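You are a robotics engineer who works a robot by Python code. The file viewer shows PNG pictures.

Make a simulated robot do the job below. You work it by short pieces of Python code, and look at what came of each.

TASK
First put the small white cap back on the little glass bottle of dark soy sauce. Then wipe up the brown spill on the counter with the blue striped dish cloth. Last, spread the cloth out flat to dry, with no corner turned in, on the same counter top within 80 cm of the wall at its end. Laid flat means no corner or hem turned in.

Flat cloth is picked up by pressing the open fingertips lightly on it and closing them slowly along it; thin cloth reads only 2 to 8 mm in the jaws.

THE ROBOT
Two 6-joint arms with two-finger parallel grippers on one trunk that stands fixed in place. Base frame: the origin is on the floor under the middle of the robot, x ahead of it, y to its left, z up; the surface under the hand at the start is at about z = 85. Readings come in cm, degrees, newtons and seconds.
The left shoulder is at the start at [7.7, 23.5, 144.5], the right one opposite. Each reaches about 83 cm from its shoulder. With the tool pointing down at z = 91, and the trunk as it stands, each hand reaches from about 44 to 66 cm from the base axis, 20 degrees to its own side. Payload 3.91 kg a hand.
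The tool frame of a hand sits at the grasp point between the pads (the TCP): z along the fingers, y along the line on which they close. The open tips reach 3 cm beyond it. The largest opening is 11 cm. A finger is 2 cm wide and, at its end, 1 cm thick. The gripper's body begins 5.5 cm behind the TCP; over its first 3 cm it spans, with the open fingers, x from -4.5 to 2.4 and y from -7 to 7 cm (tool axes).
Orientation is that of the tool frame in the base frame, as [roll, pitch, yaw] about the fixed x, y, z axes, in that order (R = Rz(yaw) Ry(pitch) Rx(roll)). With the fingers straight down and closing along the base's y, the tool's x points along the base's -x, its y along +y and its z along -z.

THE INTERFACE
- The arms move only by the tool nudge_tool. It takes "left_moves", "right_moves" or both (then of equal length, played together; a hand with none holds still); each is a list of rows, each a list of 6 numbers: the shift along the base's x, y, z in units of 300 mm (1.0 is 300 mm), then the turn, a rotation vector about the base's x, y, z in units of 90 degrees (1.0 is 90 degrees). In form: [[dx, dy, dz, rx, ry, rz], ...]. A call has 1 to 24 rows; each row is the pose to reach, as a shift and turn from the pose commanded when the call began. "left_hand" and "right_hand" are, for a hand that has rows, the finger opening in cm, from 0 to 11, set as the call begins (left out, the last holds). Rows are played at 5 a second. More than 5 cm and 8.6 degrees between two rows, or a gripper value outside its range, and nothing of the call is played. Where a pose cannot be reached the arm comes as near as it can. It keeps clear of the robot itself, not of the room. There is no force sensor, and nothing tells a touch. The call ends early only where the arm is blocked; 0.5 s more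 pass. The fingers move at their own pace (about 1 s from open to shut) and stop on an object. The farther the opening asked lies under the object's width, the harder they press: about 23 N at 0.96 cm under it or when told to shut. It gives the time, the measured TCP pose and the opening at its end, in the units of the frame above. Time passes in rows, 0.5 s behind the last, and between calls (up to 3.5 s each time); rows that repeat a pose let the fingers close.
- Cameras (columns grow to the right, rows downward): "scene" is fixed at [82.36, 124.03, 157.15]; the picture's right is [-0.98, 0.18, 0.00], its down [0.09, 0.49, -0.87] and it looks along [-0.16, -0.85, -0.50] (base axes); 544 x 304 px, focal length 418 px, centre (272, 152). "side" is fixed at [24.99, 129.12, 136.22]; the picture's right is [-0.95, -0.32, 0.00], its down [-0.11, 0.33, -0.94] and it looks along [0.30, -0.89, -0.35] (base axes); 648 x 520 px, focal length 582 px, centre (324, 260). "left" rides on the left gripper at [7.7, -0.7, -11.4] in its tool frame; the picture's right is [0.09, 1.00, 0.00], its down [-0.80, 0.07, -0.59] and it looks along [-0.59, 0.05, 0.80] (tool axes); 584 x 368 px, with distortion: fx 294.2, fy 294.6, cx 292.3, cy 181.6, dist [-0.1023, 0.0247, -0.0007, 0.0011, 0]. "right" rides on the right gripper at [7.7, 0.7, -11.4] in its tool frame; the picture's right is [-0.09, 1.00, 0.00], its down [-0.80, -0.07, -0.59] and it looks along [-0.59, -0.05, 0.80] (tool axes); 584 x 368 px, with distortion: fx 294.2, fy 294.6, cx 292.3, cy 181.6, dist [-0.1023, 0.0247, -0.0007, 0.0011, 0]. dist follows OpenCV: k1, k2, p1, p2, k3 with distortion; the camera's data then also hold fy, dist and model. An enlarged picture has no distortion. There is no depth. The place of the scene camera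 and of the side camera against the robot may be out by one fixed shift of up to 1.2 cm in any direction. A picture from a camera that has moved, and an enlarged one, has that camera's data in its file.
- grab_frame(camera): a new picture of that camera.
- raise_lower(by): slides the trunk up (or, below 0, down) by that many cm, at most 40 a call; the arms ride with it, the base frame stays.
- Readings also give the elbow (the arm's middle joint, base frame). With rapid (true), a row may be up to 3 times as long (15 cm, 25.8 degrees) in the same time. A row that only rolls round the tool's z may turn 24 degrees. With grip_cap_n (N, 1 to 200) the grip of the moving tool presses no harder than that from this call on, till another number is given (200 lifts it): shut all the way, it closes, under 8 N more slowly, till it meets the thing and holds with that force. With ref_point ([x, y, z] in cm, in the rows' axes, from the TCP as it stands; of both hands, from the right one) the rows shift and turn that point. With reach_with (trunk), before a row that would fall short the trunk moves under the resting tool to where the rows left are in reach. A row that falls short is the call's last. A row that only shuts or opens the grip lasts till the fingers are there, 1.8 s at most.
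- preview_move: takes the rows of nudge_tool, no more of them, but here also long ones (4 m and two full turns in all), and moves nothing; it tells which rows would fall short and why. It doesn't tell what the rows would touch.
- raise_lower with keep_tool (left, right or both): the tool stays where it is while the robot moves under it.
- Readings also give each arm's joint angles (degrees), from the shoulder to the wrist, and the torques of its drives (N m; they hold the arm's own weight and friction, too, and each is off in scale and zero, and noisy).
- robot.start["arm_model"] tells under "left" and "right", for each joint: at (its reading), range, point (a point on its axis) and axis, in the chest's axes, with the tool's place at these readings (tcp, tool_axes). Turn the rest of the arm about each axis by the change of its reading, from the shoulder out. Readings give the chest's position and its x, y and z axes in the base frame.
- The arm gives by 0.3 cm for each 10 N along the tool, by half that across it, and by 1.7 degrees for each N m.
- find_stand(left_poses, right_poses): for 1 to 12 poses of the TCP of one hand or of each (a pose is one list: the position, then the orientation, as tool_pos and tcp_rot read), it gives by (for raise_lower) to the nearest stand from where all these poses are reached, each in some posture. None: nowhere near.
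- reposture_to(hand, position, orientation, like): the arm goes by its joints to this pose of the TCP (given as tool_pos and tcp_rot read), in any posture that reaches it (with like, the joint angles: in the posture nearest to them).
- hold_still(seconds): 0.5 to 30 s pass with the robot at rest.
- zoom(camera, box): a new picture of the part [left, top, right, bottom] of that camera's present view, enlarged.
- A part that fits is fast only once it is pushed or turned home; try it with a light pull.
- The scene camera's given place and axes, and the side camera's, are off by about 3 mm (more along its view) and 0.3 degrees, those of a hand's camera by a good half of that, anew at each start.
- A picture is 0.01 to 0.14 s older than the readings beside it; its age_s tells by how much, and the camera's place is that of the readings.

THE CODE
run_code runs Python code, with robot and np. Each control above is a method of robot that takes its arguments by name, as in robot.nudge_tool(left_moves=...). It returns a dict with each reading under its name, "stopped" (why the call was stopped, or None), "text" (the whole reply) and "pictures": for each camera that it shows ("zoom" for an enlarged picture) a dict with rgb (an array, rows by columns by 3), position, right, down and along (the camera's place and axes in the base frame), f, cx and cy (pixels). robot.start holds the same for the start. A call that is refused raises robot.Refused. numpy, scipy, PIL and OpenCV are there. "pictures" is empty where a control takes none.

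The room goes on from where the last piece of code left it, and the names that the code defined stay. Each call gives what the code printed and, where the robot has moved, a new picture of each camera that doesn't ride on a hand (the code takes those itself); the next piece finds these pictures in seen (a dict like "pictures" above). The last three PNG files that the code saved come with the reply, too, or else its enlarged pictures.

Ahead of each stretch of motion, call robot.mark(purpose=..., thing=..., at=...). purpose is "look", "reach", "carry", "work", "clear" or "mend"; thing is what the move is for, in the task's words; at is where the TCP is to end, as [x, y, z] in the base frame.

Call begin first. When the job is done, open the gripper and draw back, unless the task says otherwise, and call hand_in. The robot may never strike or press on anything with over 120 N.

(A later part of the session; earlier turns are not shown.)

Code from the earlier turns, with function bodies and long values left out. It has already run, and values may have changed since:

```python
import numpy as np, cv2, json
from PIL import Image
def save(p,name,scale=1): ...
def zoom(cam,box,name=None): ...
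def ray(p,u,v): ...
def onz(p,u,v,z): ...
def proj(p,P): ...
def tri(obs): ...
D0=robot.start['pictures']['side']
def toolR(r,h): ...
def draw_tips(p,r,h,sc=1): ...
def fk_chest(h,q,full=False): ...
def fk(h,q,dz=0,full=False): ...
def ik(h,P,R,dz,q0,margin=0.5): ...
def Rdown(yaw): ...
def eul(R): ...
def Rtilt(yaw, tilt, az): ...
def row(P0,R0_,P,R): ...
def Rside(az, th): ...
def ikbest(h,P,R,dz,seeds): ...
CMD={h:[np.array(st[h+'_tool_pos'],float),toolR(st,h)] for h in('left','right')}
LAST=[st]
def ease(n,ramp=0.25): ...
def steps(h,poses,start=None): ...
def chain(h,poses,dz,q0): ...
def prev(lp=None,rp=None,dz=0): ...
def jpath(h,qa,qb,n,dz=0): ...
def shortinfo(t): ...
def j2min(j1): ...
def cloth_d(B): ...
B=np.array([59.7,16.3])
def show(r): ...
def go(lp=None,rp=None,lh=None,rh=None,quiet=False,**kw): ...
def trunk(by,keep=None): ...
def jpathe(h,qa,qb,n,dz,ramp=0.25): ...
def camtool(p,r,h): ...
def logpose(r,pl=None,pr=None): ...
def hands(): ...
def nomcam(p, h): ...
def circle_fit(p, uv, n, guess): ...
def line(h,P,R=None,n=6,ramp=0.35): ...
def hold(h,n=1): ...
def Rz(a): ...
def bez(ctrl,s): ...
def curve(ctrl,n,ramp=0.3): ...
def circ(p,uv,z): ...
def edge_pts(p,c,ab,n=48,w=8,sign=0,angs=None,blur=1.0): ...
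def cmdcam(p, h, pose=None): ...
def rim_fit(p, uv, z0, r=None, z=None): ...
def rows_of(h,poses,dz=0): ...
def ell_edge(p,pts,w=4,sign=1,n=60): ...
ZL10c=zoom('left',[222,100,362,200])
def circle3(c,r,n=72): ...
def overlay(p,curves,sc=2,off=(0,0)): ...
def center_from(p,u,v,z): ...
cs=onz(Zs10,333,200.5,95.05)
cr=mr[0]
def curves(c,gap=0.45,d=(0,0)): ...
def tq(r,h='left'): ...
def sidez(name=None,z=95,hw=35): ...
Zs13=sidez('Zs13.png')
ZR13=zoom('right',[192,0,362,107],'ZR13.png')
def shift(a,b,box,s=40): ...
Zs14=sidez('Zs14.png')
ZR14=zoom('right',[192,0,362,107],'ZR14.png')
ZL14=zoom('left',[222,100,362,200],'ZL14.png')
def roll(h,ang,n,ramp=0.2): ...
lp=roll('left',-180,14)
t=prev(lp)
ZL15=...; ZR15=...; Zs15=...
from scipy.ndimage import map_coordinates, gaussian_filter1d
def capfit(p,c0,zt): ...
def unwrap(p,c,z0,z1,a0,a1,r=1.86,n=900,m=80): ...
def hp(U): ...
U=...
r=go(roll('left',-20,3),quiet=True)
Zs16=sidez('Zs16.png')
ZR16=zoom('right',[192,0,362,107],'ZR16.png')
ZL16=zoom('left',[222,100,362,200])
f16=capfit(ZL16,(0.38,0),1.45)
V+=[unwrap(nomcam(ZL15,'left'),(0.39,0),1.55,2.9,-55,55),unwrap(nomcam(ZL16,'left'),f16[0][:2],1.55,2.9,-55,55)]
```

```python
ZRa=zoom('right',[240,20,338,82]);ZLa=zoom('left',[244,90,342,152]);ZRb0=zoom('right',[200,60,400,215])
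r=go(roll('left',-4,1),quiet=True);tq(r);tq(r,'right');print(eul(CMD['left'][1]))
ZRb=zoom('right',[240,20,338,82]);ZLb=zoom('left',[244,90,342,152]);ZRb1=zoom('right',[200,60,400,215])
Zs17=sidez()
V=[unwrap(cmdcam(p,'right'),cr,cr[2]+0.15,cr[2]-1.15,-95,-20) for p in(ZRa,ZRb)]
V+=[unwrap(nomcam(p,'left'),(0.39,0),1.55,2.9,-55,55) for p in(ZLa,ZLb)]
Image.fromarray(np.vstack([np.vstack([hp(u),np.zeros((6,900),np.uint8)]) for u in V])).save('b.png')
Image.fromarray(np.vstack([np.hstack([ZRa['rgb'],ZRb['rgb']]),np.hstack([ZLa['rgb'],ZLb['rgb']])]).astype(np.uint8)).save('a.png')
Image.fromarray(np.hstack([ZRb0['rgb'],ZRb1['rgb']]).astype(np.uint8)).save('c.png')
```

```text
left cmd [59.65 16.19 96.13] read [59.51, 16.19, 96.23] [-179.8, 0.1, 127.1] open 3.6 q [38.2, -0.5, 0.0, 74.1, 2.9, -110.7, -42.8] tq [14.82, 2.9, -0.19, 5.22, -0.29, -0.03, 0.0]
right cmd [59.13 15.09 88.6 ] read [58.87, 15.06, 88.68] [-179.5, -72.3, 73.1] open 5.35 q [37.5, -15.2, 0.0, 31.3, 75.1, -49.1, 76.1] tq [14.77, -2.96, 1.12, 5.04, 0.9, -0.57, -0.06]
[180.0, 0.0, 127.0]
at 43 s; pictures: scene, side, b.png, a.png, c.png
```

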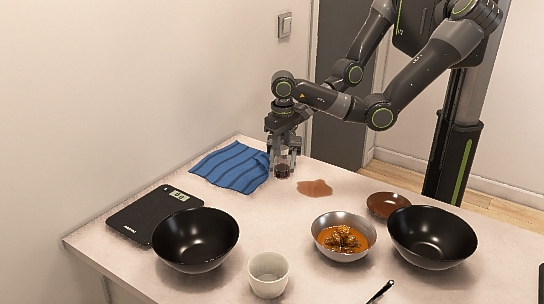

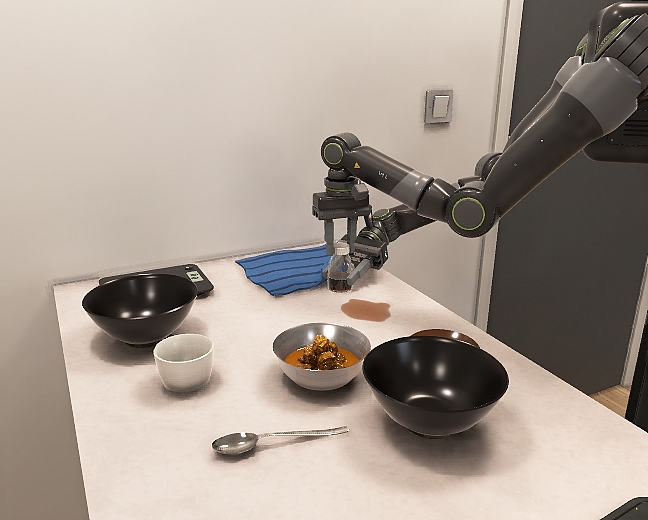

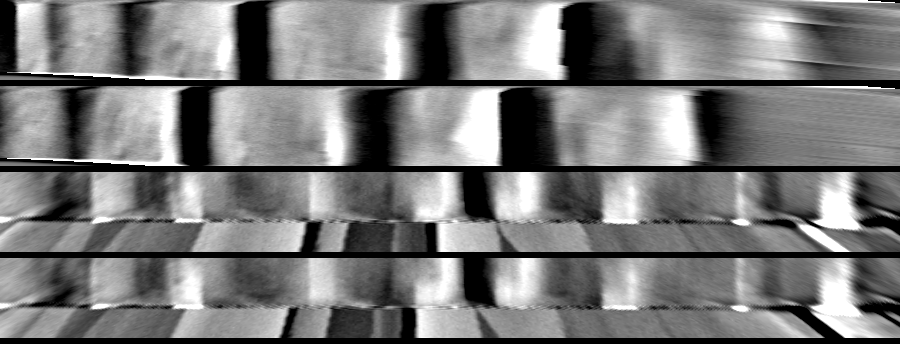

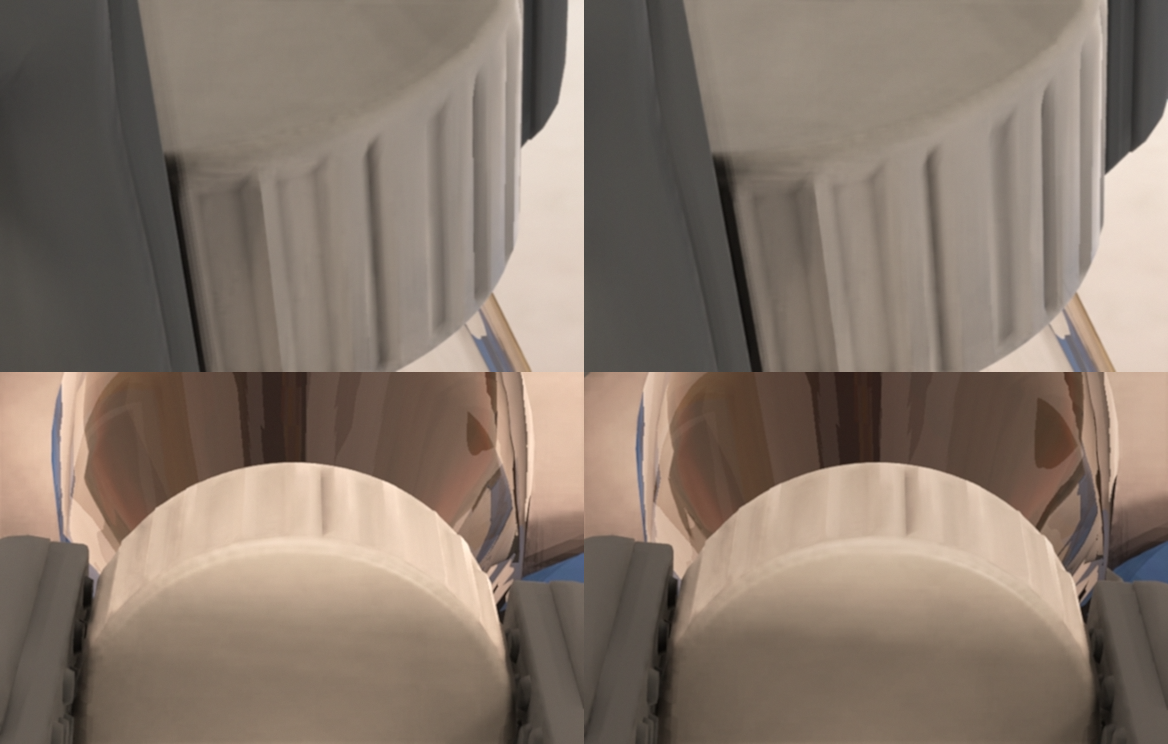

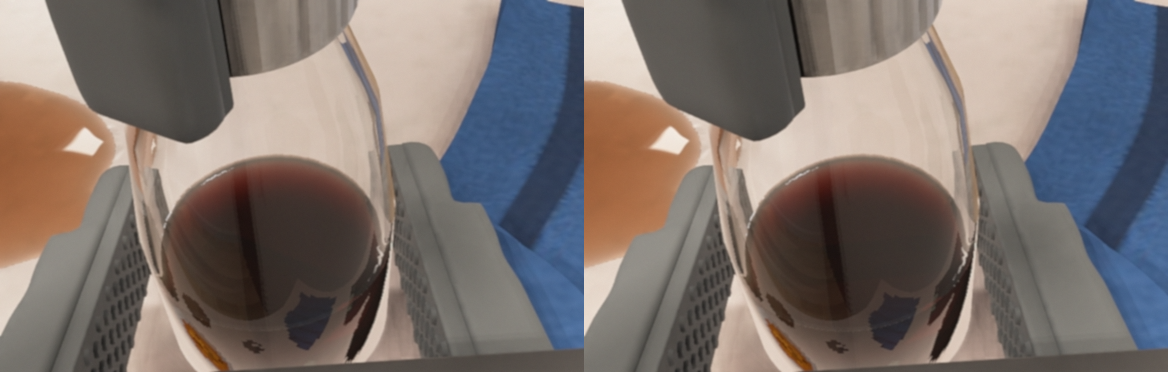

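```python
def side_by(ps,name,crop=None,sc=1):
    ims=[p['rgb'].astype(np.uint8) for p in ps]
    if crop: ims=[i[crop[1]:crop[3],crop[0]:crop[2]] for i in ims]
    Image.fromarray(cv2.resize(np.hstack(ims),None,fx=sc,fy=sc,interpolation=cv2.INTER_CUBIC)).save(name)
side_by([ZRb0,ZRb1],'a.png',(150,140,410,372),2.6)
Za=zoom('right',[244,150,342,212],'b.png')
u,v=proj(D0,[np.r_[B,87]])[0]
Zb=zoom('side',[int(u-22),int(v-18),int(u+22),int(v+18)],'c.png')
```

```text
at 43 s; pictures: a.png, b.png, c.png
```

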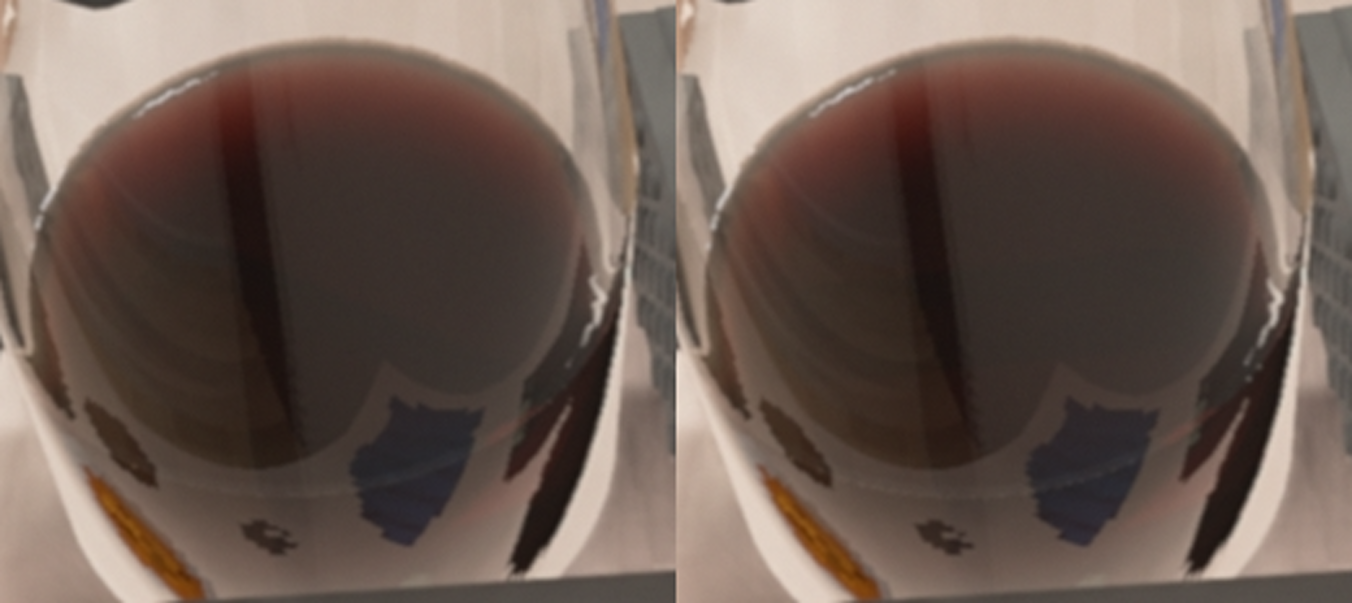

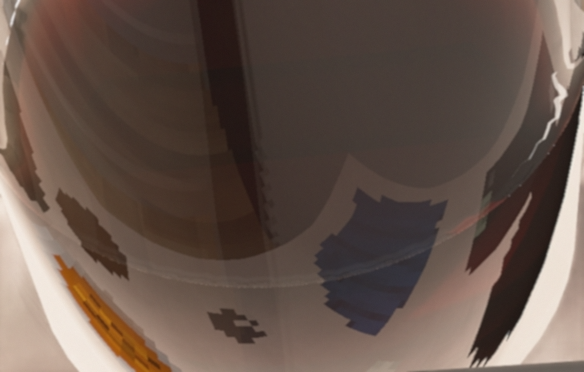

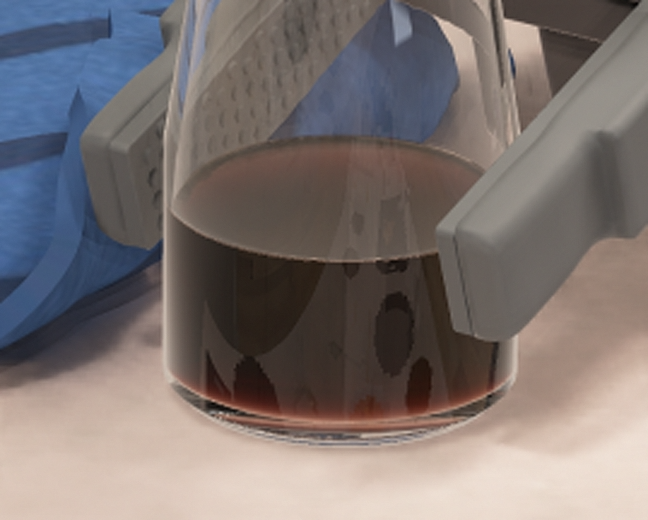

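```python
lp=roll('left',-119,20,0.1);print(steps('left',lp))
t=prev(lp);print(t)
if 'short' not in t:
    r=go(lp,quiet=True);tq(r);tq(r,'right');print(eul(CMD['left'][1]))
    ZRc=zoom('right',[240,20,338,82]);ZLc=zoom('left',[244,90,342,152]);Zc_=zoom('right',[244,150,342,212]);Zs18=sidez('Zs18.png')
    ZL18=zoom('left',[222,100,362,200]);f=capfit(ZL18,(0.3,0),1.4);print(f)
    Image.fromarray(np.vstack([np.hstack([ZRb['rgb'],ZRc['rgb']]),np.hstack([ZLb['rgb'],ZLc['rgb']]),np.hstack([Za['rgb'],Zc_['rgb']])]).astype(np.uint8)).save('a.png')
```

```text
(0, np.float64(6.61))
every row is in reach
left cmd [59.65 16.19 96.13] read [59.31, 16.35, 96.06] [180.0, 0.3, 8.1] open 3.68 q [38.2, -0.5, 0.0, 74.0, 2.7, -110.7, -161.8] tq [16.01, 1.17, 0.16, 5.99, 0.12, 0.15, -0.02]
right cmd [59.13 15.09 88.6 ] read [58.89, 15.02, 88.67] [-179.2, -72.7, 72.8] open 5.35 q [37.4, -15.1, 0.0, 31.5, 75.2, -49.2, 76.1] tq [14.42, -3.87, 1.18, 4.66, 0.82, -0.59, -0.11]
[180.0, 0.0, 8.0]
(array([ 0.31, -0.  ,  1.71]), 0.003)
at 47 s; pictures: scene, side, Zs18.png, a.png
```

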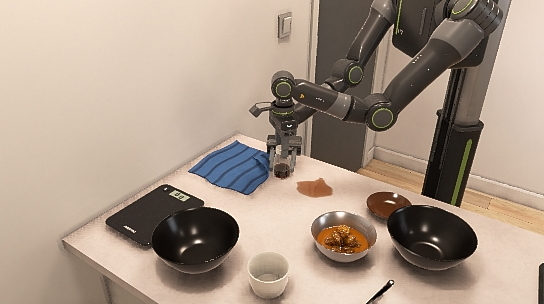

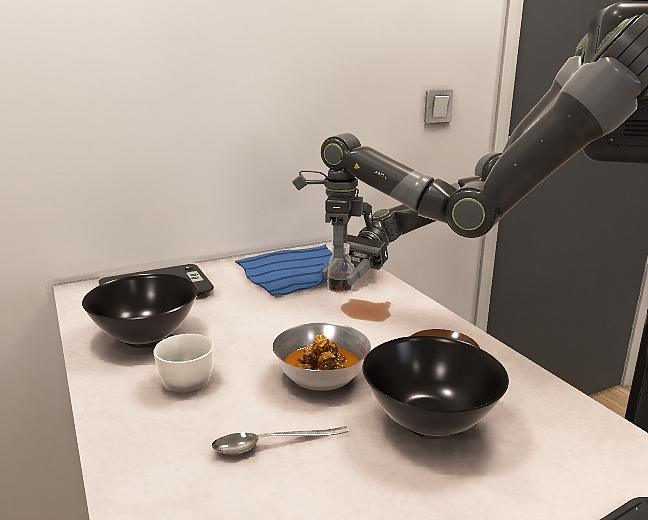

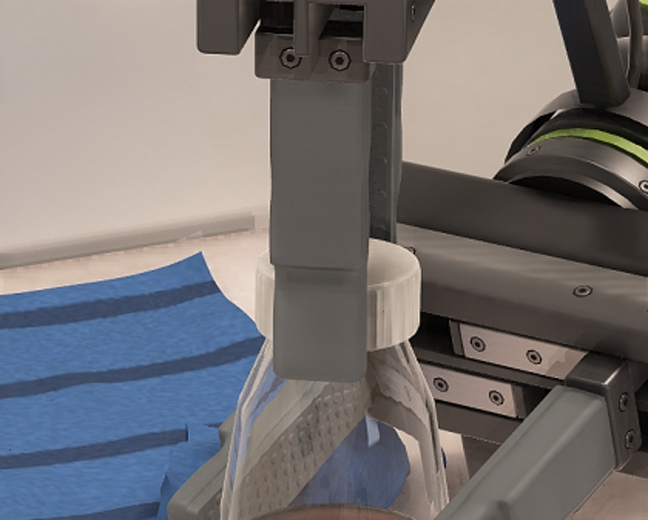

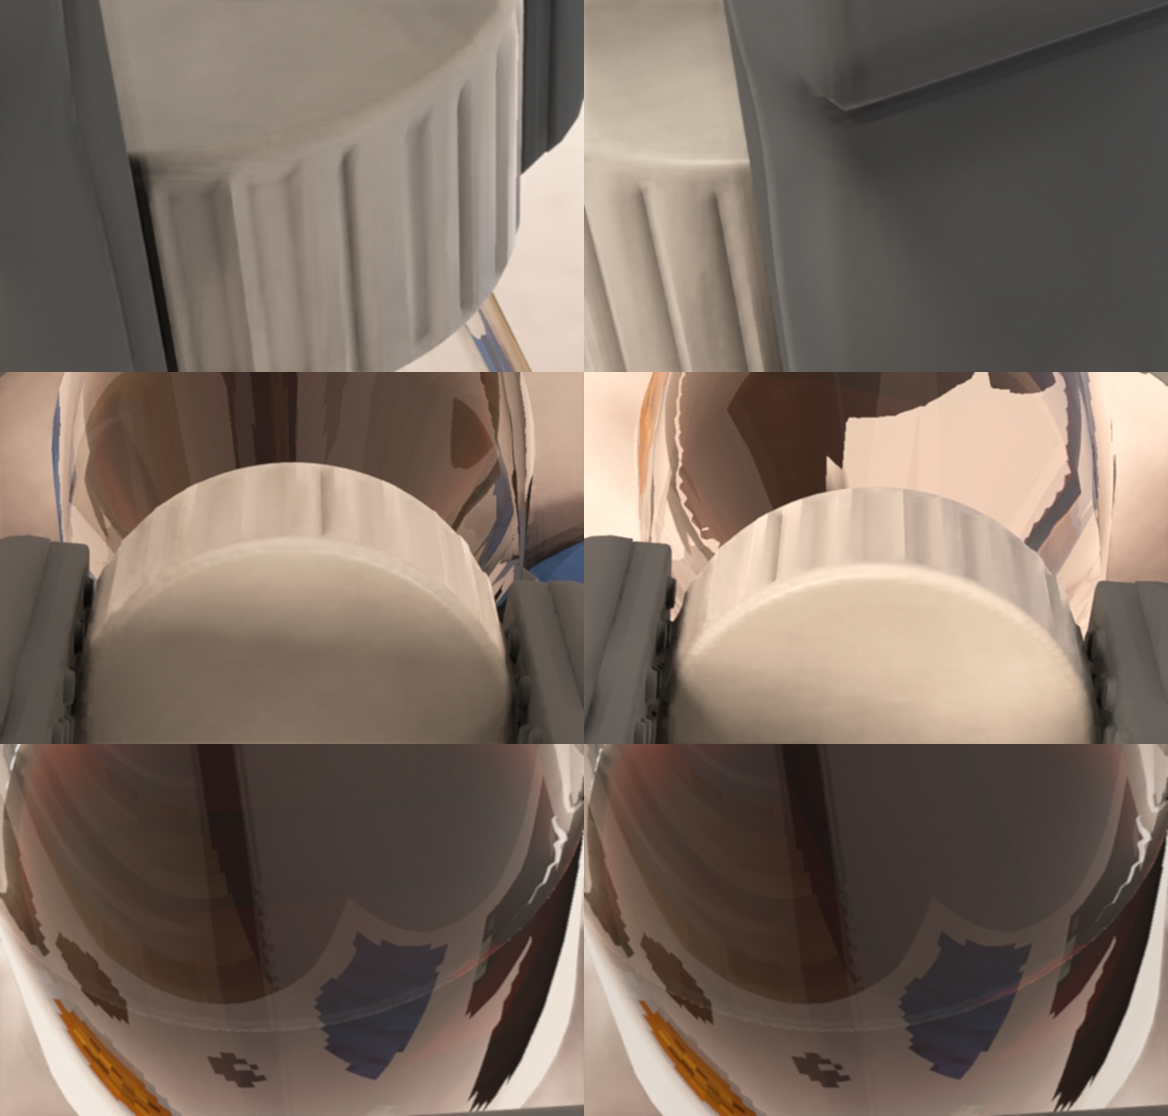

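```python
ZRp0=zoom('right',[172,0,372,126])
robot.mark(purpose='work',thing='small white cap (light pull to try it)',at=[float(x) for x in CMD['left'][0]+[0,0,0.5]])
r=go(line('left',CMD['left'][0]+[0,0,0.5],None,2),quiet=True);tq(r);tq(r,'right')
Zs19=sidez('Zs19.png');ZRp1=zoom('right',[172,0,372,126]);side_by([ZRp0,ZRp1],'a.png')
print('cap',shift(Zs18,Zs19,(372,245,422,345),30),'hand',shift(Zs18,Zs19,(260,35,390,100),30),'bottle',shift(Zs18,Zs19,(400,370,450,480),30),'right hand',shift(Zs18,Zs19,(460,310,600,420),30))
```

```text
left cmd [59.65 16.19 96.63] read [59.32, 16.41, 96.38] [180.0, 0.1, 7.5] open 3.68 q [38.2, -0.5, 0.0, 74.4, 2.6, -111.0, -162.4] tq [19.08, 0.6, -0.22, 7.62, 0.18, -0.3, 0.03]
right cmd [59.13 15.09 88.6 ] read [59.05, 14.88, 89.05] [-179.4, -72.6, 73.4] open 5.35 q [37.5, -15.1, 0.0, 31.7, 75.2, -49.7, 76.2] tq [12.51, -2.97, 1.06, 3.81, 0.34, -0.03, -0.07]
cap (-0.8, -6.5, 0.96) hand (-2.7, -7.4, 0.95) bottle (-0.8, -5.2, 0.91) right hand (-2.7, -6.1, 0.99)
at 48 s; pictures: scene, side, Zs19.png, a.png
```

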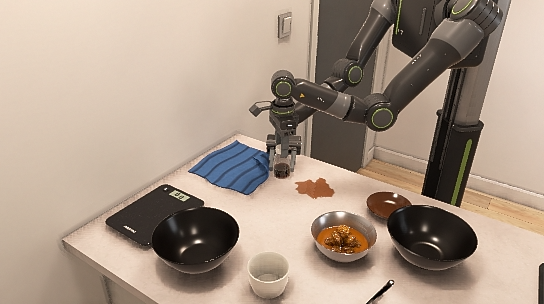

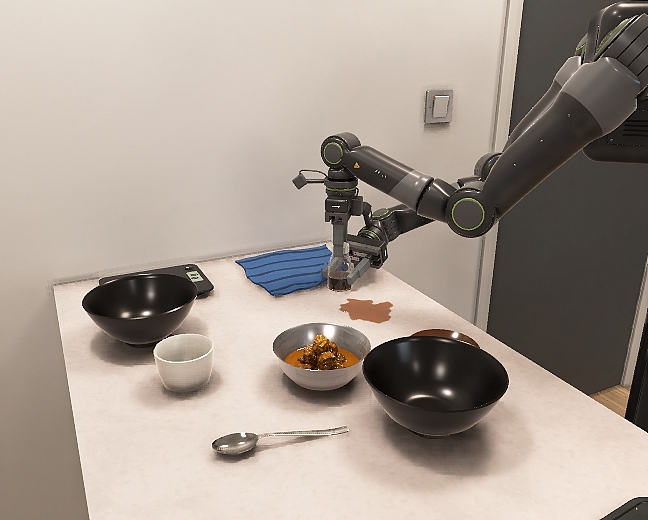

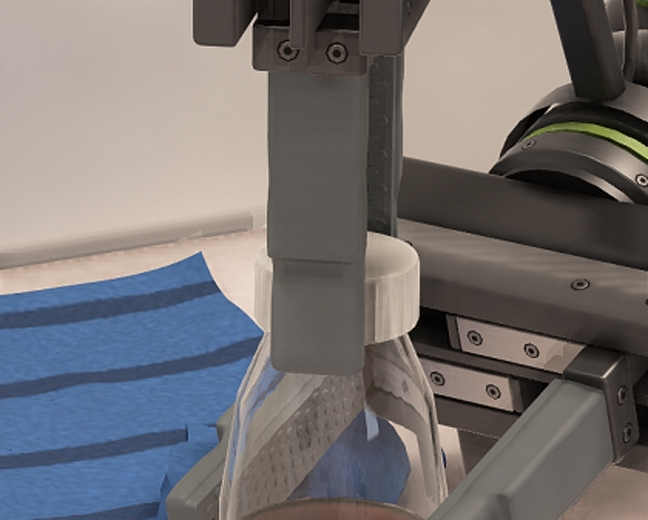

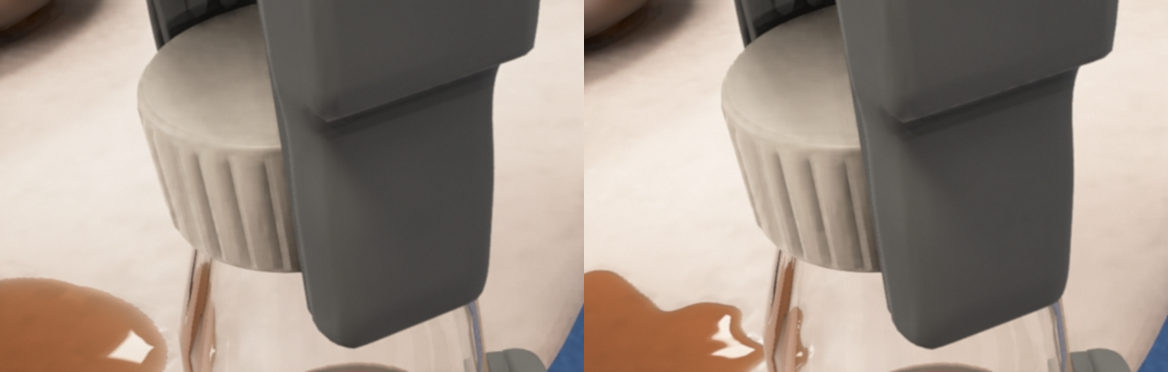

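```python
Zsp=zoom('side',[315,275,405,335],'a.png');Zsp2=zoom('scene',[270,160,345,205],'b.png')
R19=robot.grab_frame(camera='right')['pictures']['right'];save(R19,'c.png',2)
print(LAST[0]['text'])
```

```text
clock: 47.6
left_tool_pos: [59.32, 16.41, 96.38]
left_tcp_rot: [180.0, 0.1, 7.5]
left_opening: 3.68
left_joint angles: [38.2, -0.5, 0.0, 74.4, 2.6, -111.0, -162.4]
left_joint torques: [19.08, 0.6, -0.22, 7.62, 0.18, -0.3, 0.03]
left_elbow: [31.62, 20.88, 107.0]
right_tool_pos: [59.05, 14.88, 89.05]
right_tcp_rot: [-179.4, -72.6, 73.4]
right_opening: 5.35
right_joint angles: [37.5, -15.1, 0.0, 31.7, 75.2, -49.7, 76.2]
right_joint torques: [12.51, -2.97, 1.06, 3.81, 0.34, -0.03, -0.07]
right_elbow: [29.11, -12.23, 107.19]
left joints allow a turn about the tool's z of: [10.0, -330.0]
trunk travel left (down, up): [-83.0, 11.0]
chest position: [0.64, 0.1, 133.36]
chest axes: [[1.0, 0.0, -0.0048], [0.0, 1.0, -0.0008], [0.0048, 0.0008, 1.0]]
at 48 s; pictures: a.png, b.png, c.png
```

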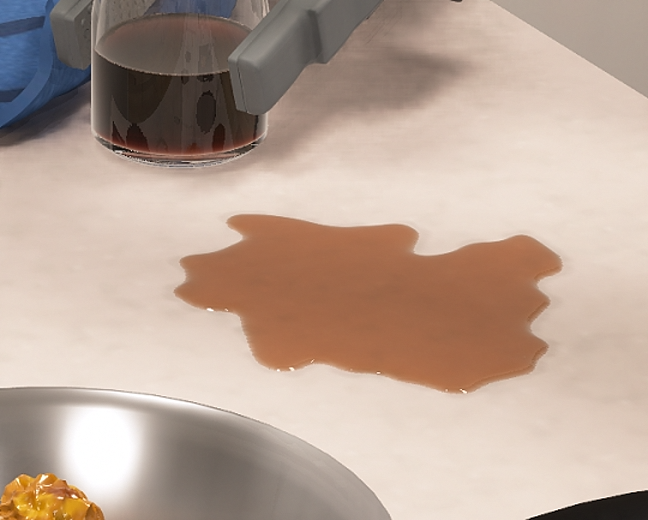

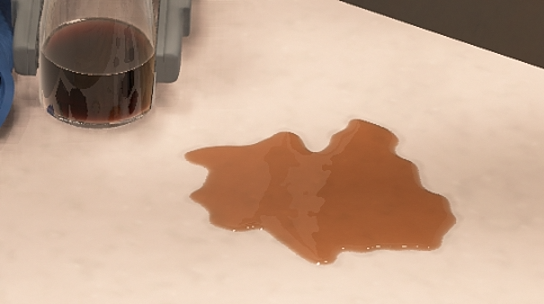

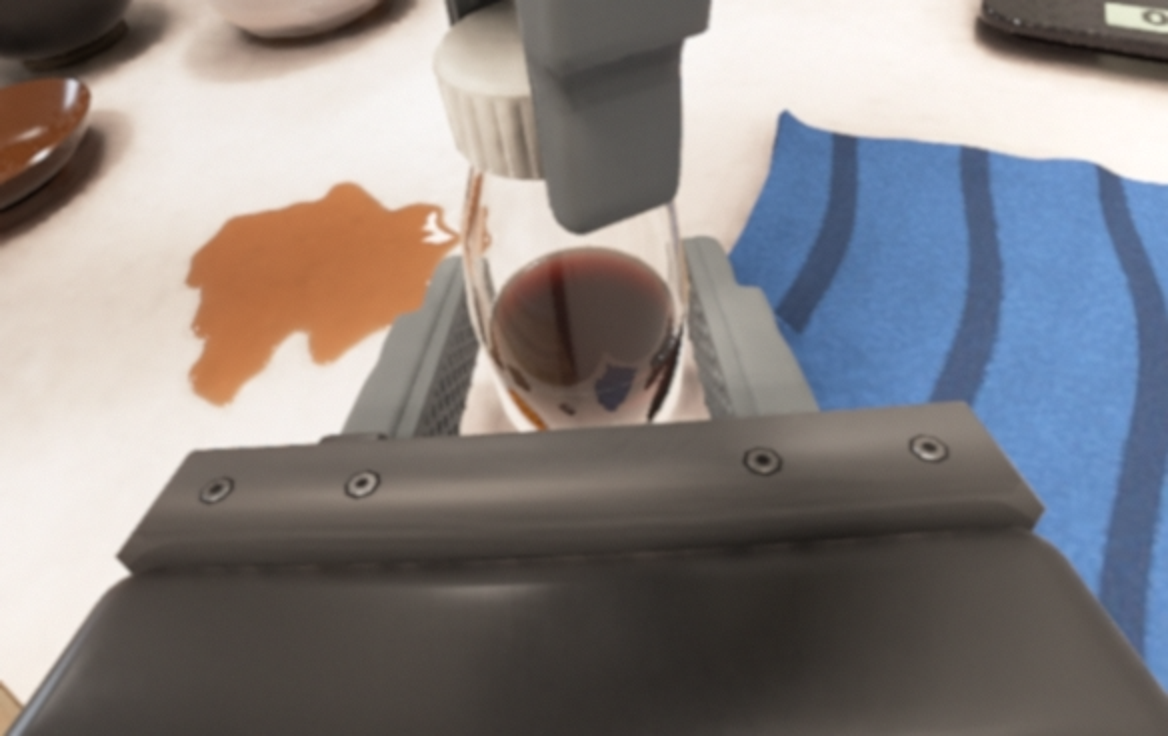

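```python
def ribs(p,a0=-175,a1=-115): return unwrap(cmdcam(p,'right'),cr,cr[2]+0.1,cr[2]-1.0,a0,a1)
ZRd=zoom('right',[200,20,298,82]);ZLd=zoom('left',[244,90,342,152])
P0,Ra=CMD['left'];P1=P0+[0,0,-0.5]
robot.mark(purpose='work',thing='small white cap',at=[float(x) for x in P1])
r=go([(P0+[0,0,-0.3],Ra),(P1,Ra),(P1,Rz(-3.5)@Ra),(P1,Rz(-7)@Ra)],quiet=True);tq(r);tq(r,'right')
ZRe=zoom('right',[200,20,298,82]);ZLe=zoom('left',[244,90,342,152]);Ze_=zoom('right',[244,150,342,212])
Image.fromarray(np.vstack([np.hstack([ZRd['rgb'],ZRe['rgb']]),np.hstack([ZLd['rgb'],ZLe['rgb']]),np.hstack([Zc_['rgb'],Ze_['rgb']])]).astype(np.uint8)).save('a.png')
V=[ribs(p) for p in(ZRd,ZRe)]+[unwrap(nomcam(p,'left'),(0.31,0),1.45,2.6,-55,55) for p in(ZLd,ZLe)]
Image.fromarray(np.vstack([np.vstack([hp(u),np.zeros((6,900),np.uint8)]) for u in V])).save('b.png')
```

```text
left cmd [59.65 16.19 96.13] read [59.31, 16.29, 96.09] [179.9, 0.1, 0.7] open 3.68 q [38.1, -0.6, 0.0, 74.1, 2.7, -110.7, -169.2] tq [16.8, 1.1, -0.09, 5.82, 0.0, 0.17, -0.05]
right cmd [59.13 15.09 88.6 ] read [58.86, 14.9, 88.76] [-179.1, -72.5, 73.0] open 5.35 q [37.4, -15.1, 0.0, 31.4, 75.3, -49.3, 76.0] tq [14.72, -3.69, 1.12, 4.63, 0.78, -0.5, -0.1]
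at 49 s; pictures: scene, side, a.png, b.png
```

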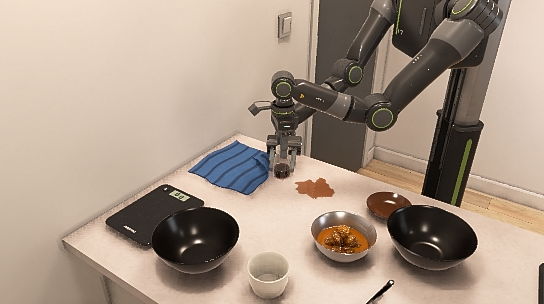

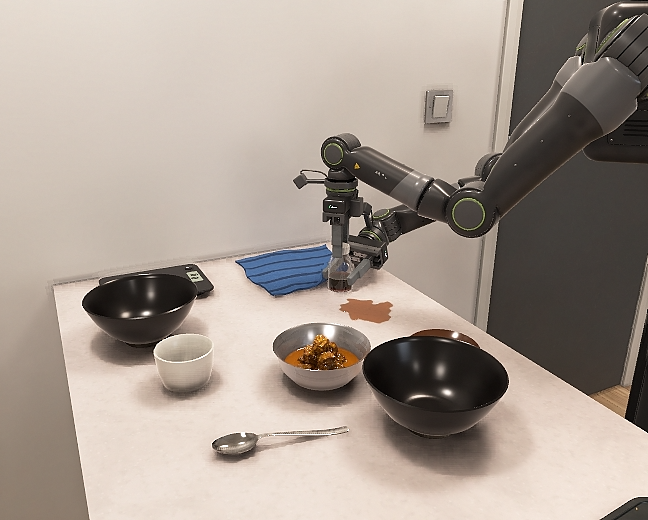

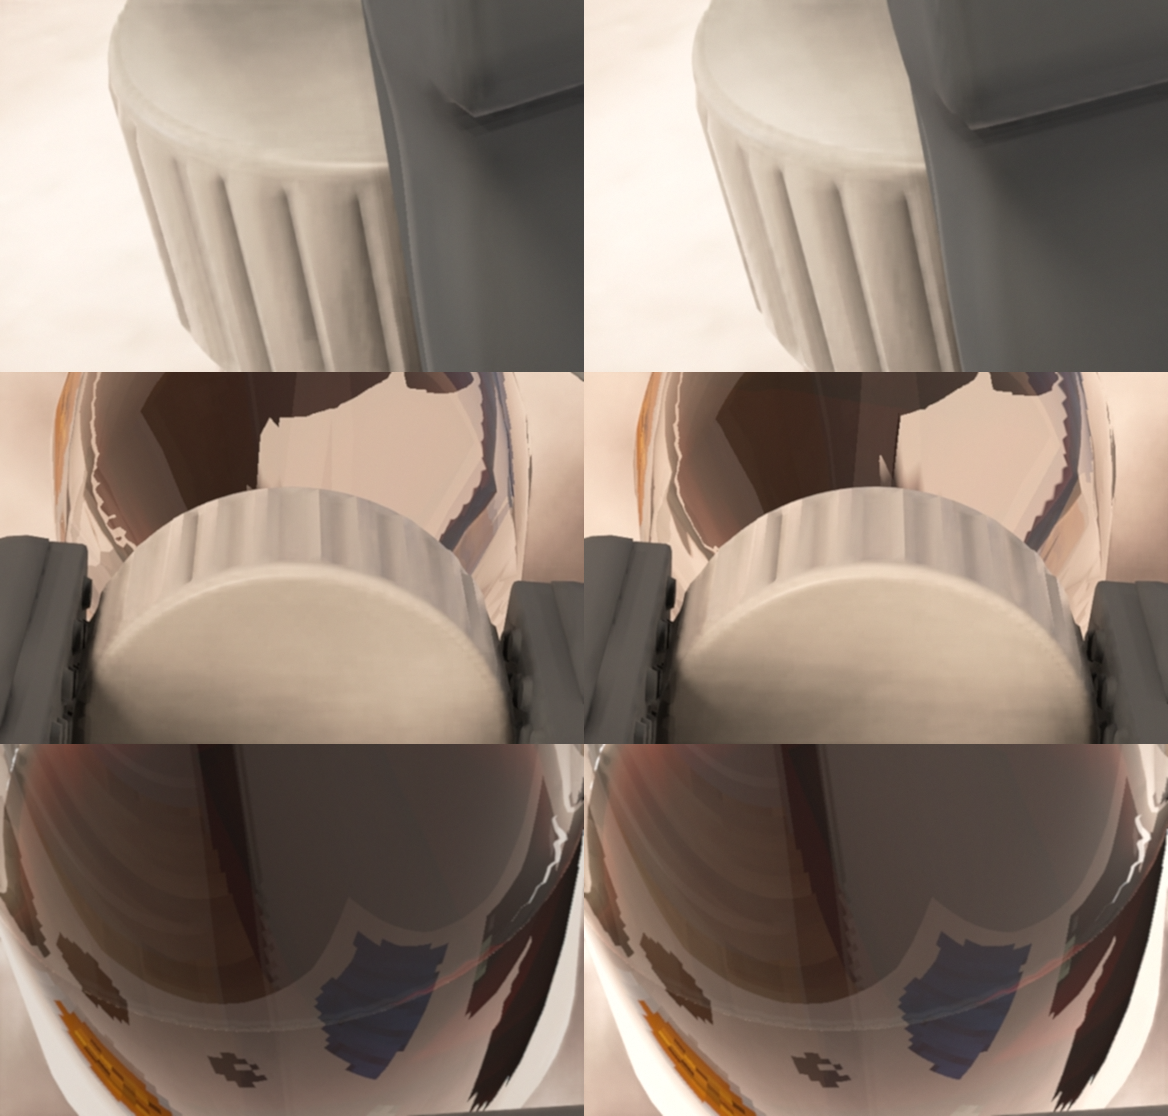

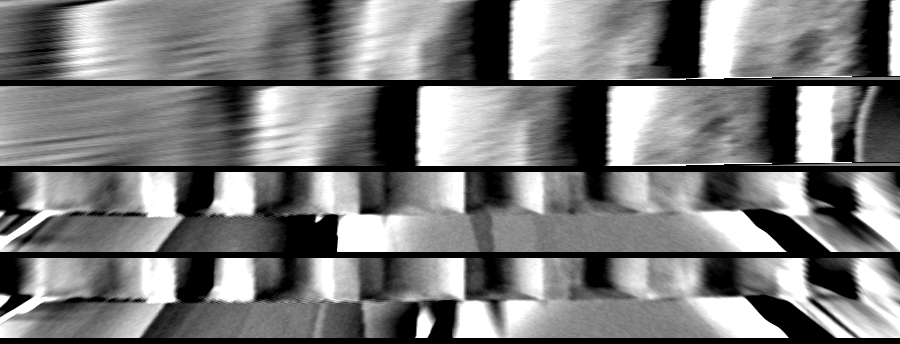

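```python
robot.mark(purpose='work',thing='small white cap',at=[59.6,16.22,96.45])
r=go(hold('left'),lh=5.0,quiet=True)
ZRf=zoom('right',[200,20,298,82])
P0,Ra=CMD['left'];P1=np.array([59.6,16.22,96.5])
lp=[(P0+(P1-P0)*0.5,Rz(4)@Ra),(P1,Rz(12)@Ra)]+[(P1,Rz(12+318*s)@Ra) for s in ease(16,0.12)]
print(steps('left',lp))
r=go(lp,quiet=True);tq(r)
ZRg=zoom('right',[192,0,362,107]);Zs20=sidez()
r=go(hold('left'),lh=2.0,quiet=True);tq(r);tq(r,'right')
ZL20=zoom('left',[222,100,362,200]);print(capfit(ZL20,(0.2,0),1.7))
ZLg=zoom('left',[244,90,342,152])
P0,Ra=CMD['left'];P1=P0+[0,0,-0.15]
lp=[(P1,Rz(-2)@Ra)]+[(P1,Rz(-2-81.5*s)@Ra) for s in ease(10,0.2)]
r=go(lp,quiet=True);tq(r);tq(r,'right');print(eul(CMD['left'][1]))
ZLh=zoom('left',[244,90,342,152]);Zh_=zoom('right',[244,150,342,212]);Zs21=sidez()
Image.fromarray(np.vstack([np.hstack([ZRe['rgb'],ZRf['rgb']]),np.hstack([ZLg['rgb'],ZLh['rgb']]),np.hstack([Ze_['rgb'],Zh_['rgb']])]).astype(np.uint8)).save('a.png')
side_by([Zs20,Zs21],'b.png')
```

```text
(np.float64(0.19), np.float64(22.58))
left cmd [59.6  16.22 96.5 ] read [59.51, 16.32, 96.56] [-179.9, 0.3, -28.8] open 5.07 q [38.4, -0.6, 0.0, 74.2, 2.5, -111.3, 161.2] tq [16.56, 1.36, 0.01, 5.87, -0.07, 0.13, 0.06]
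left cmd [59.6  16.22 96.5 ] read [59.53, 16.29, 96.56] [179.9, 0.4, -28.9] open 3.67 q [38.5, -0.6, 0.0, 74.1, 2.6, -111.3, 161.2] tq [16.33, 2.14, -0.05, 6.28, -0.09, 0.05, 0.04]
right cmd [59.13 15.09 88.6 ] read [58.84, 14.91, 88.76] [-179.2, -72.7, 73.4] open 5.35 q [37.6, -15.0, 0.0, 31.1, 75.4, -49.5, 75.8] tq [14.88, -4.09, 1.14, 5.49, 0.8, -0.28, 0.02]
(array([ 0.21, -0.  ,  1.71]), 0.003)
left cmd [59.6  16.22 96.35] read [59.46, 16.33, 96.54] [179.9, 0.2, -113.0] open 3.67 q [38.2, -0.6, 0.0, 74.5, 2.3, -111.2, 77.2] tq [15.07, 1.22, -0.14, 5.58, 0.0, 0.12, -0.01]
right cmd [59.13 15.09 88.6 ] read [58.82, 14.91, 88.76] [-179.2, -72.7, 73.4] open 5.35 q [37.6, -15.0, 0.0, 31.0, 75.5, -49.5, 75.7] tq [14.8, -4.36, 0.97, 5.81, 1.07, -0.4, -0.02]
[-180.0, 0.0, -112.5]
at 57 s; pictures: scene, side, a.png, b.png
```

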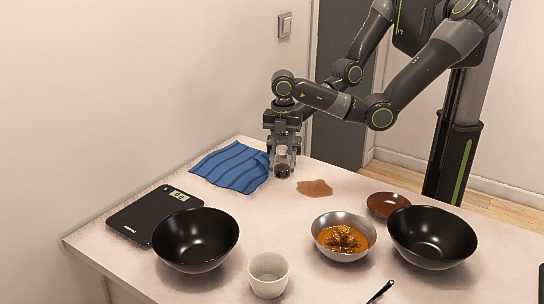

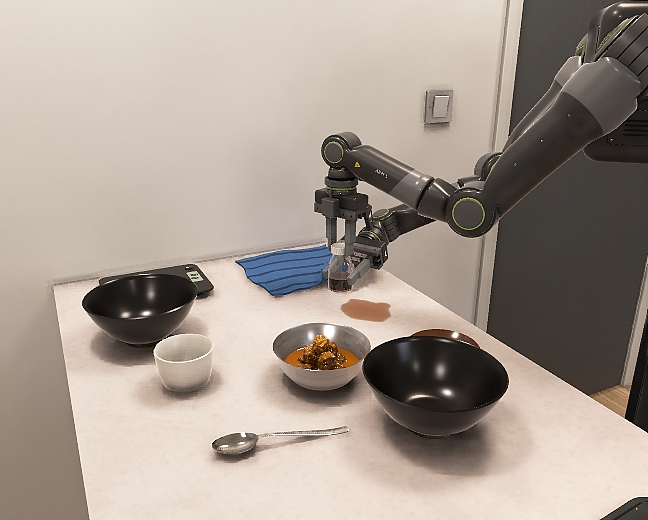

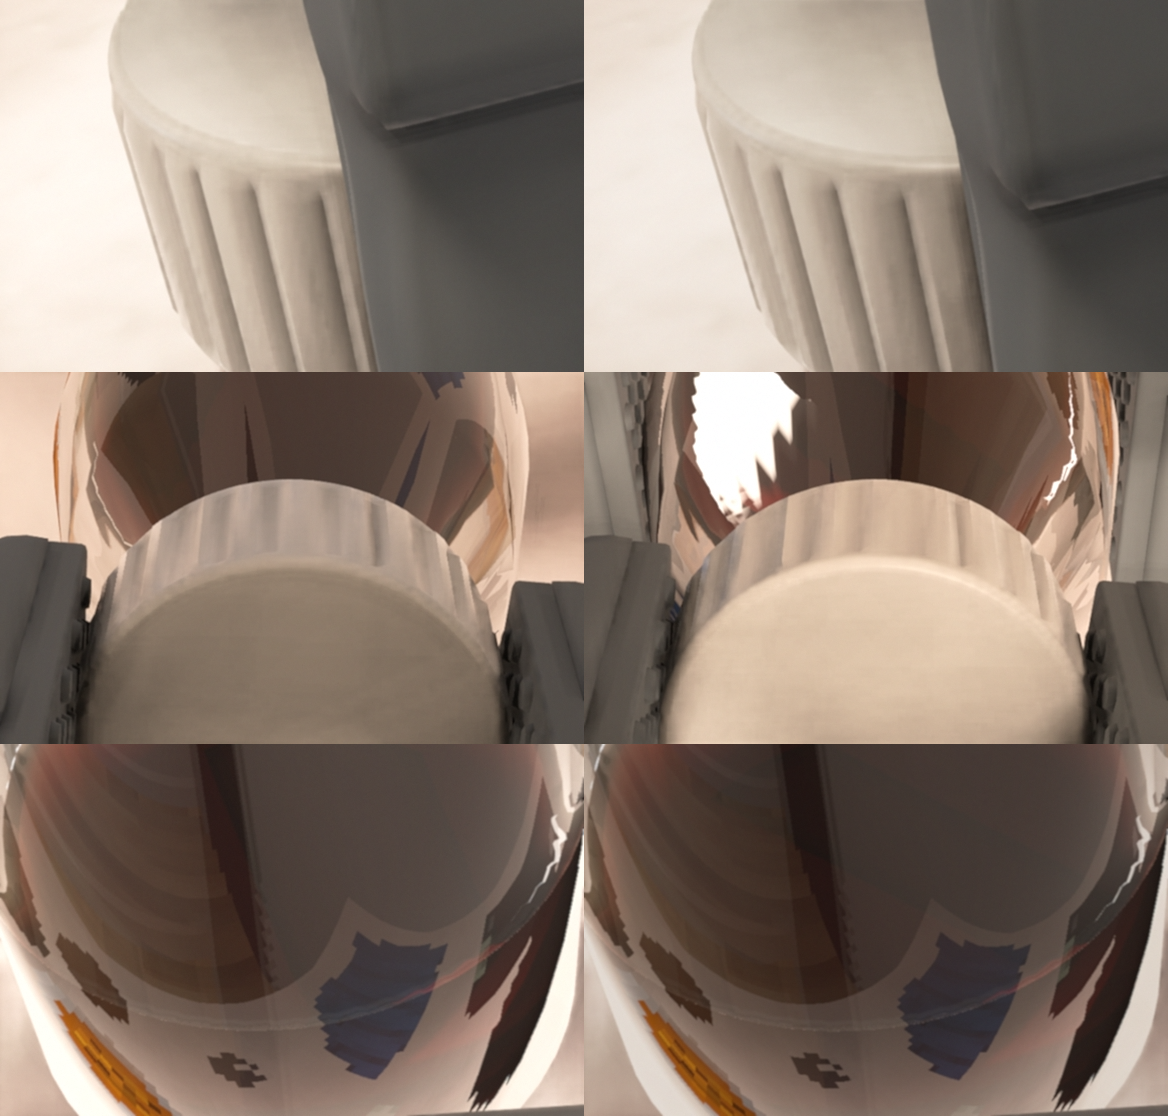

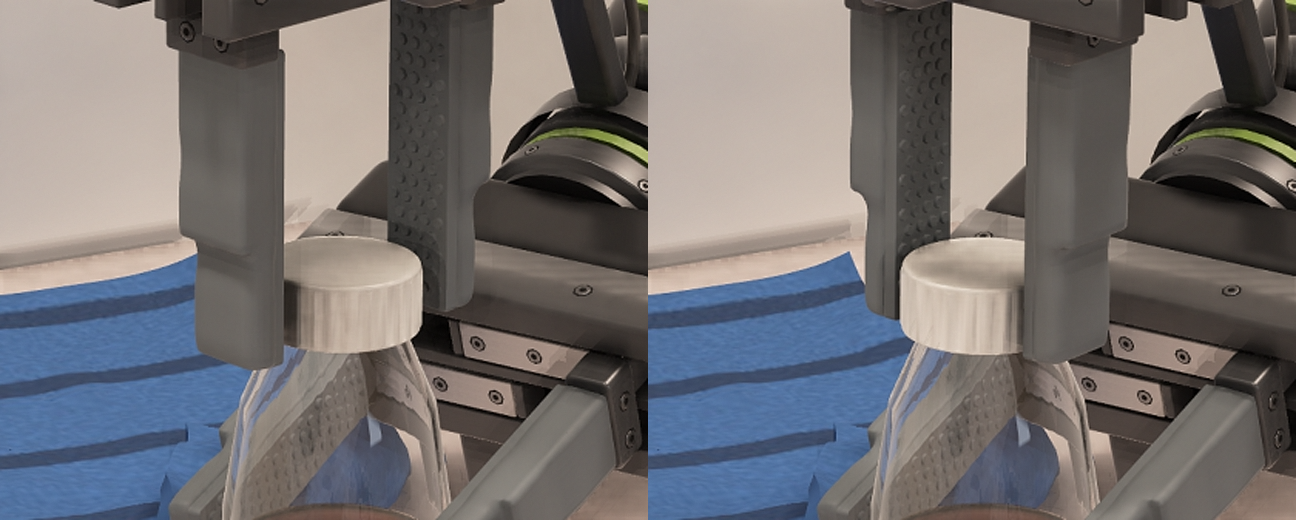

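```python
r=go(roll('left',-122,12,0.15),quiet=True);tq(r);tq(r,'right');print(eul(CMD['left'][1]))
ZLi=zoom('left',[244,90,342,152]);Zi_=zoom('right',[244,150,342,212]);Zs22=sidez();ZR22=zoom('right',[192,0,362,107])
ZL22=zoom('left',[222,100,362,200]);print(capfit(ZL22,(0.2,0),1.7))
Image.fromarray(np.vstack([np.hstack([ZLh['rgb'],ZLi['rgb']]),np.hstack([Zh_['rgb'],Zi_['rgb']]),np.hstack([ZR16['rgb'],ZR22['rgb']])]).astype(np.uint8)).save('a.png')
V=[unwrap(nomcam(p,'left'),(0.21,0),1.8,2.9,-55,55) for p in(ZLg,ZLh,ZLi)]
Image.fromarray(np.vstack([np.vstack([hp(u),np.zeros((6,900),np.uint8)]) for u in V])).save('b.png')
```

```text
left cmd [59.6  16.22 96.35] read [59.49, 16.37, 96.54] [-179.8, 0.1, 125.3] open 3.67 q [38.2, -0.4, 0.0, 74.6, 3.0, -111.1, -44.6] tq [15.22, 1.55, 0.07, 5.33, 0.09, 0.11, 0.01]
right cmd [59.13 15.09 88.6 ] read [58.82, 14.9, 88.76] [-179.2, -72.7, 73.4] open 5.35 q [37.6, -15.0, 0.0, 31.1, 75.5, -49.5, 75.7] tq [15.37, -4.72, 1.09, 5.38, 1.01, -0.37, -0.06]
[180.0, 0.0, 125.5]
(array([ 0.21, -0.  ,  1.71]), 0.003)
at 60 s; pictures: scene, side, a.png, b.png
```

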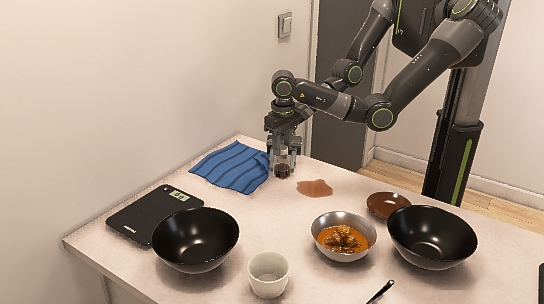

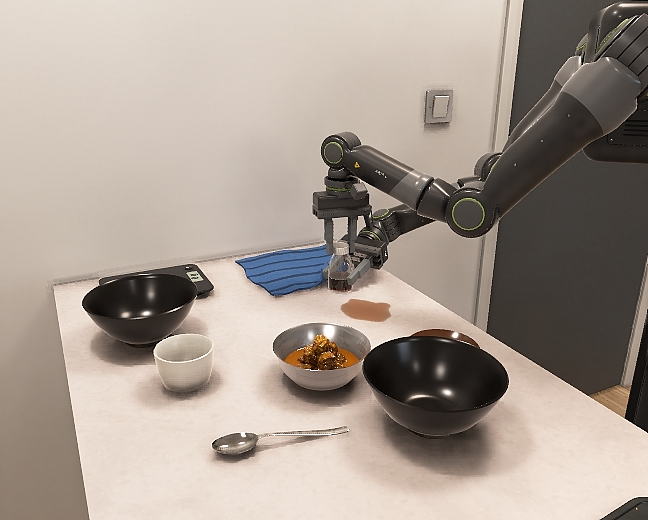

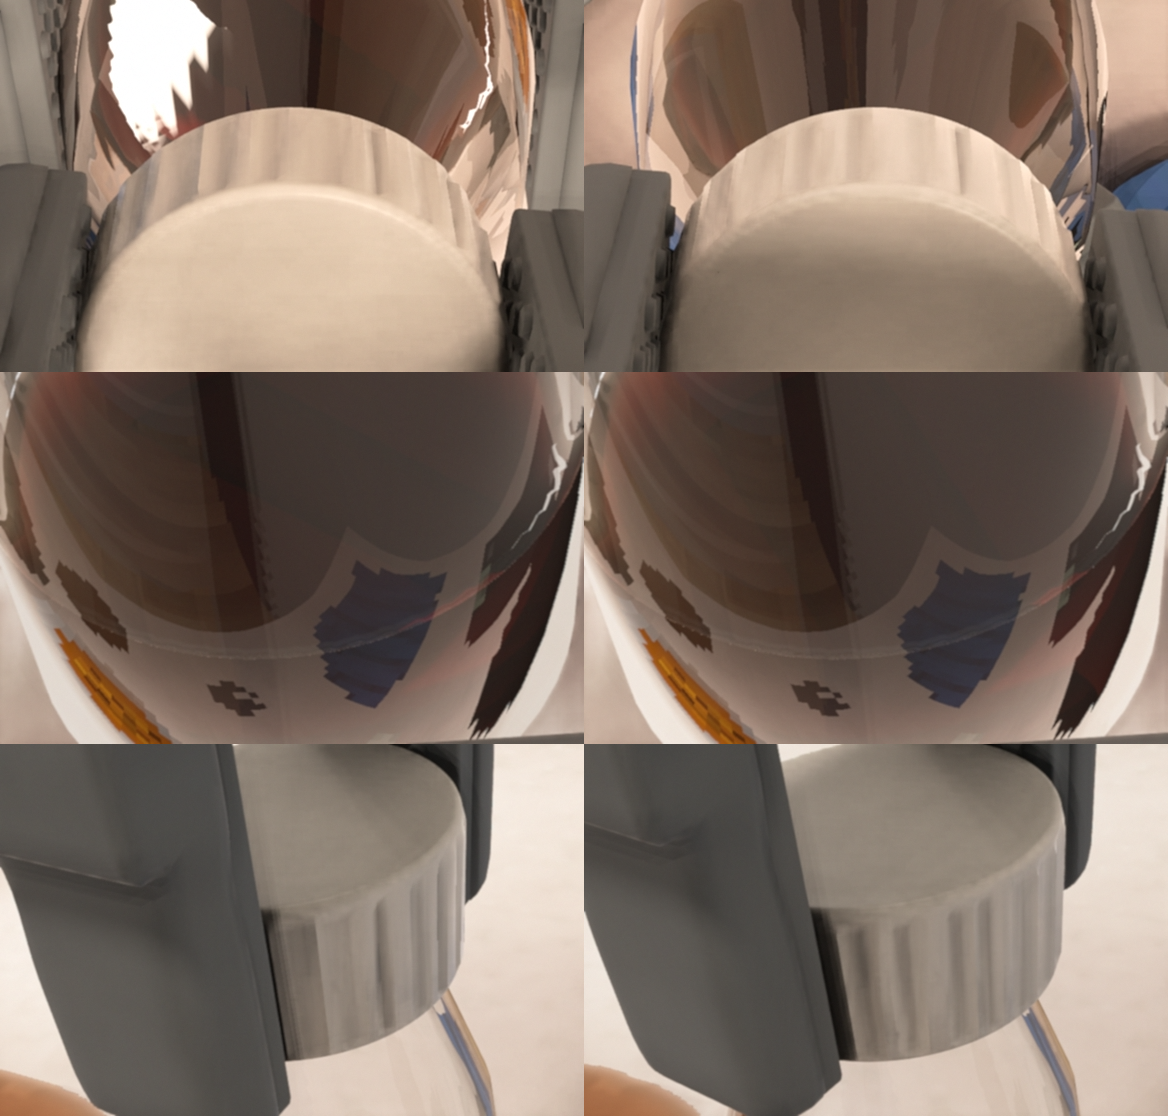

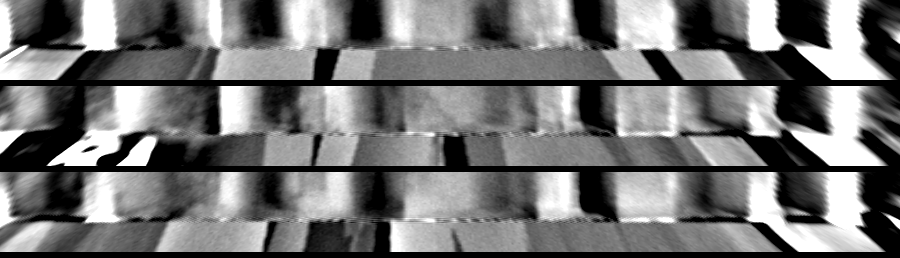

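```python
robot.mark(purpose='work',thing='small white cap (light pull to try it)',at=[float(x) for x in CMD['left'][0]+[0,0,0.65]])
r=go(line('left',CMD['left'][0]+[0,0,0.65],None,2),quiet=True);tq(r);tq(r,'right')
Zs23=sidez();ZR23=zoom('right',[192,0,362,107]);side_by([ZR22,ZR23],'a.png');side_by([Zs22,Zs23],'b.png')
print('cap',shift(Zs22,Zs23,(300,245,400,345),30),'bottle',shift(Zs22,Zs23,(400,370,450,480),30),'right hand',shift(Zs22,Zs23,(480,310,600,420),30))
```

```text
left cmd [59.6  16.22 97.  ] read [59.33, 16.31, 96.86] [-179.6, 0.2, 125.5] open 3.67 q [38.6, -0.3, 0.0, 74.9, 3.2, -111.9, -44.2] tq [17.07, 1.64, -0.23, 6.2, 0.08, 0.2, 0.12]
right cmd [59.13 15.09 88.6 ] read [58.86, 14.9, 88.77] [-178.8, -72.6, 72.8] open 5.35 q [37.6, -15.0, 0.0, 31.1, 75.4, -49.5, 75.9] tq [14.91, -4.26, 1.15, 5.25, 0.87, -0.54, -0.1]
cap (-1.6, -18.1, 0.99) bottle (-1.7, -0.9, 0.96) right hand (-1.7, -0.8, 0.98)
at 61 s; pictures: scene, side, a.png, b.png
```

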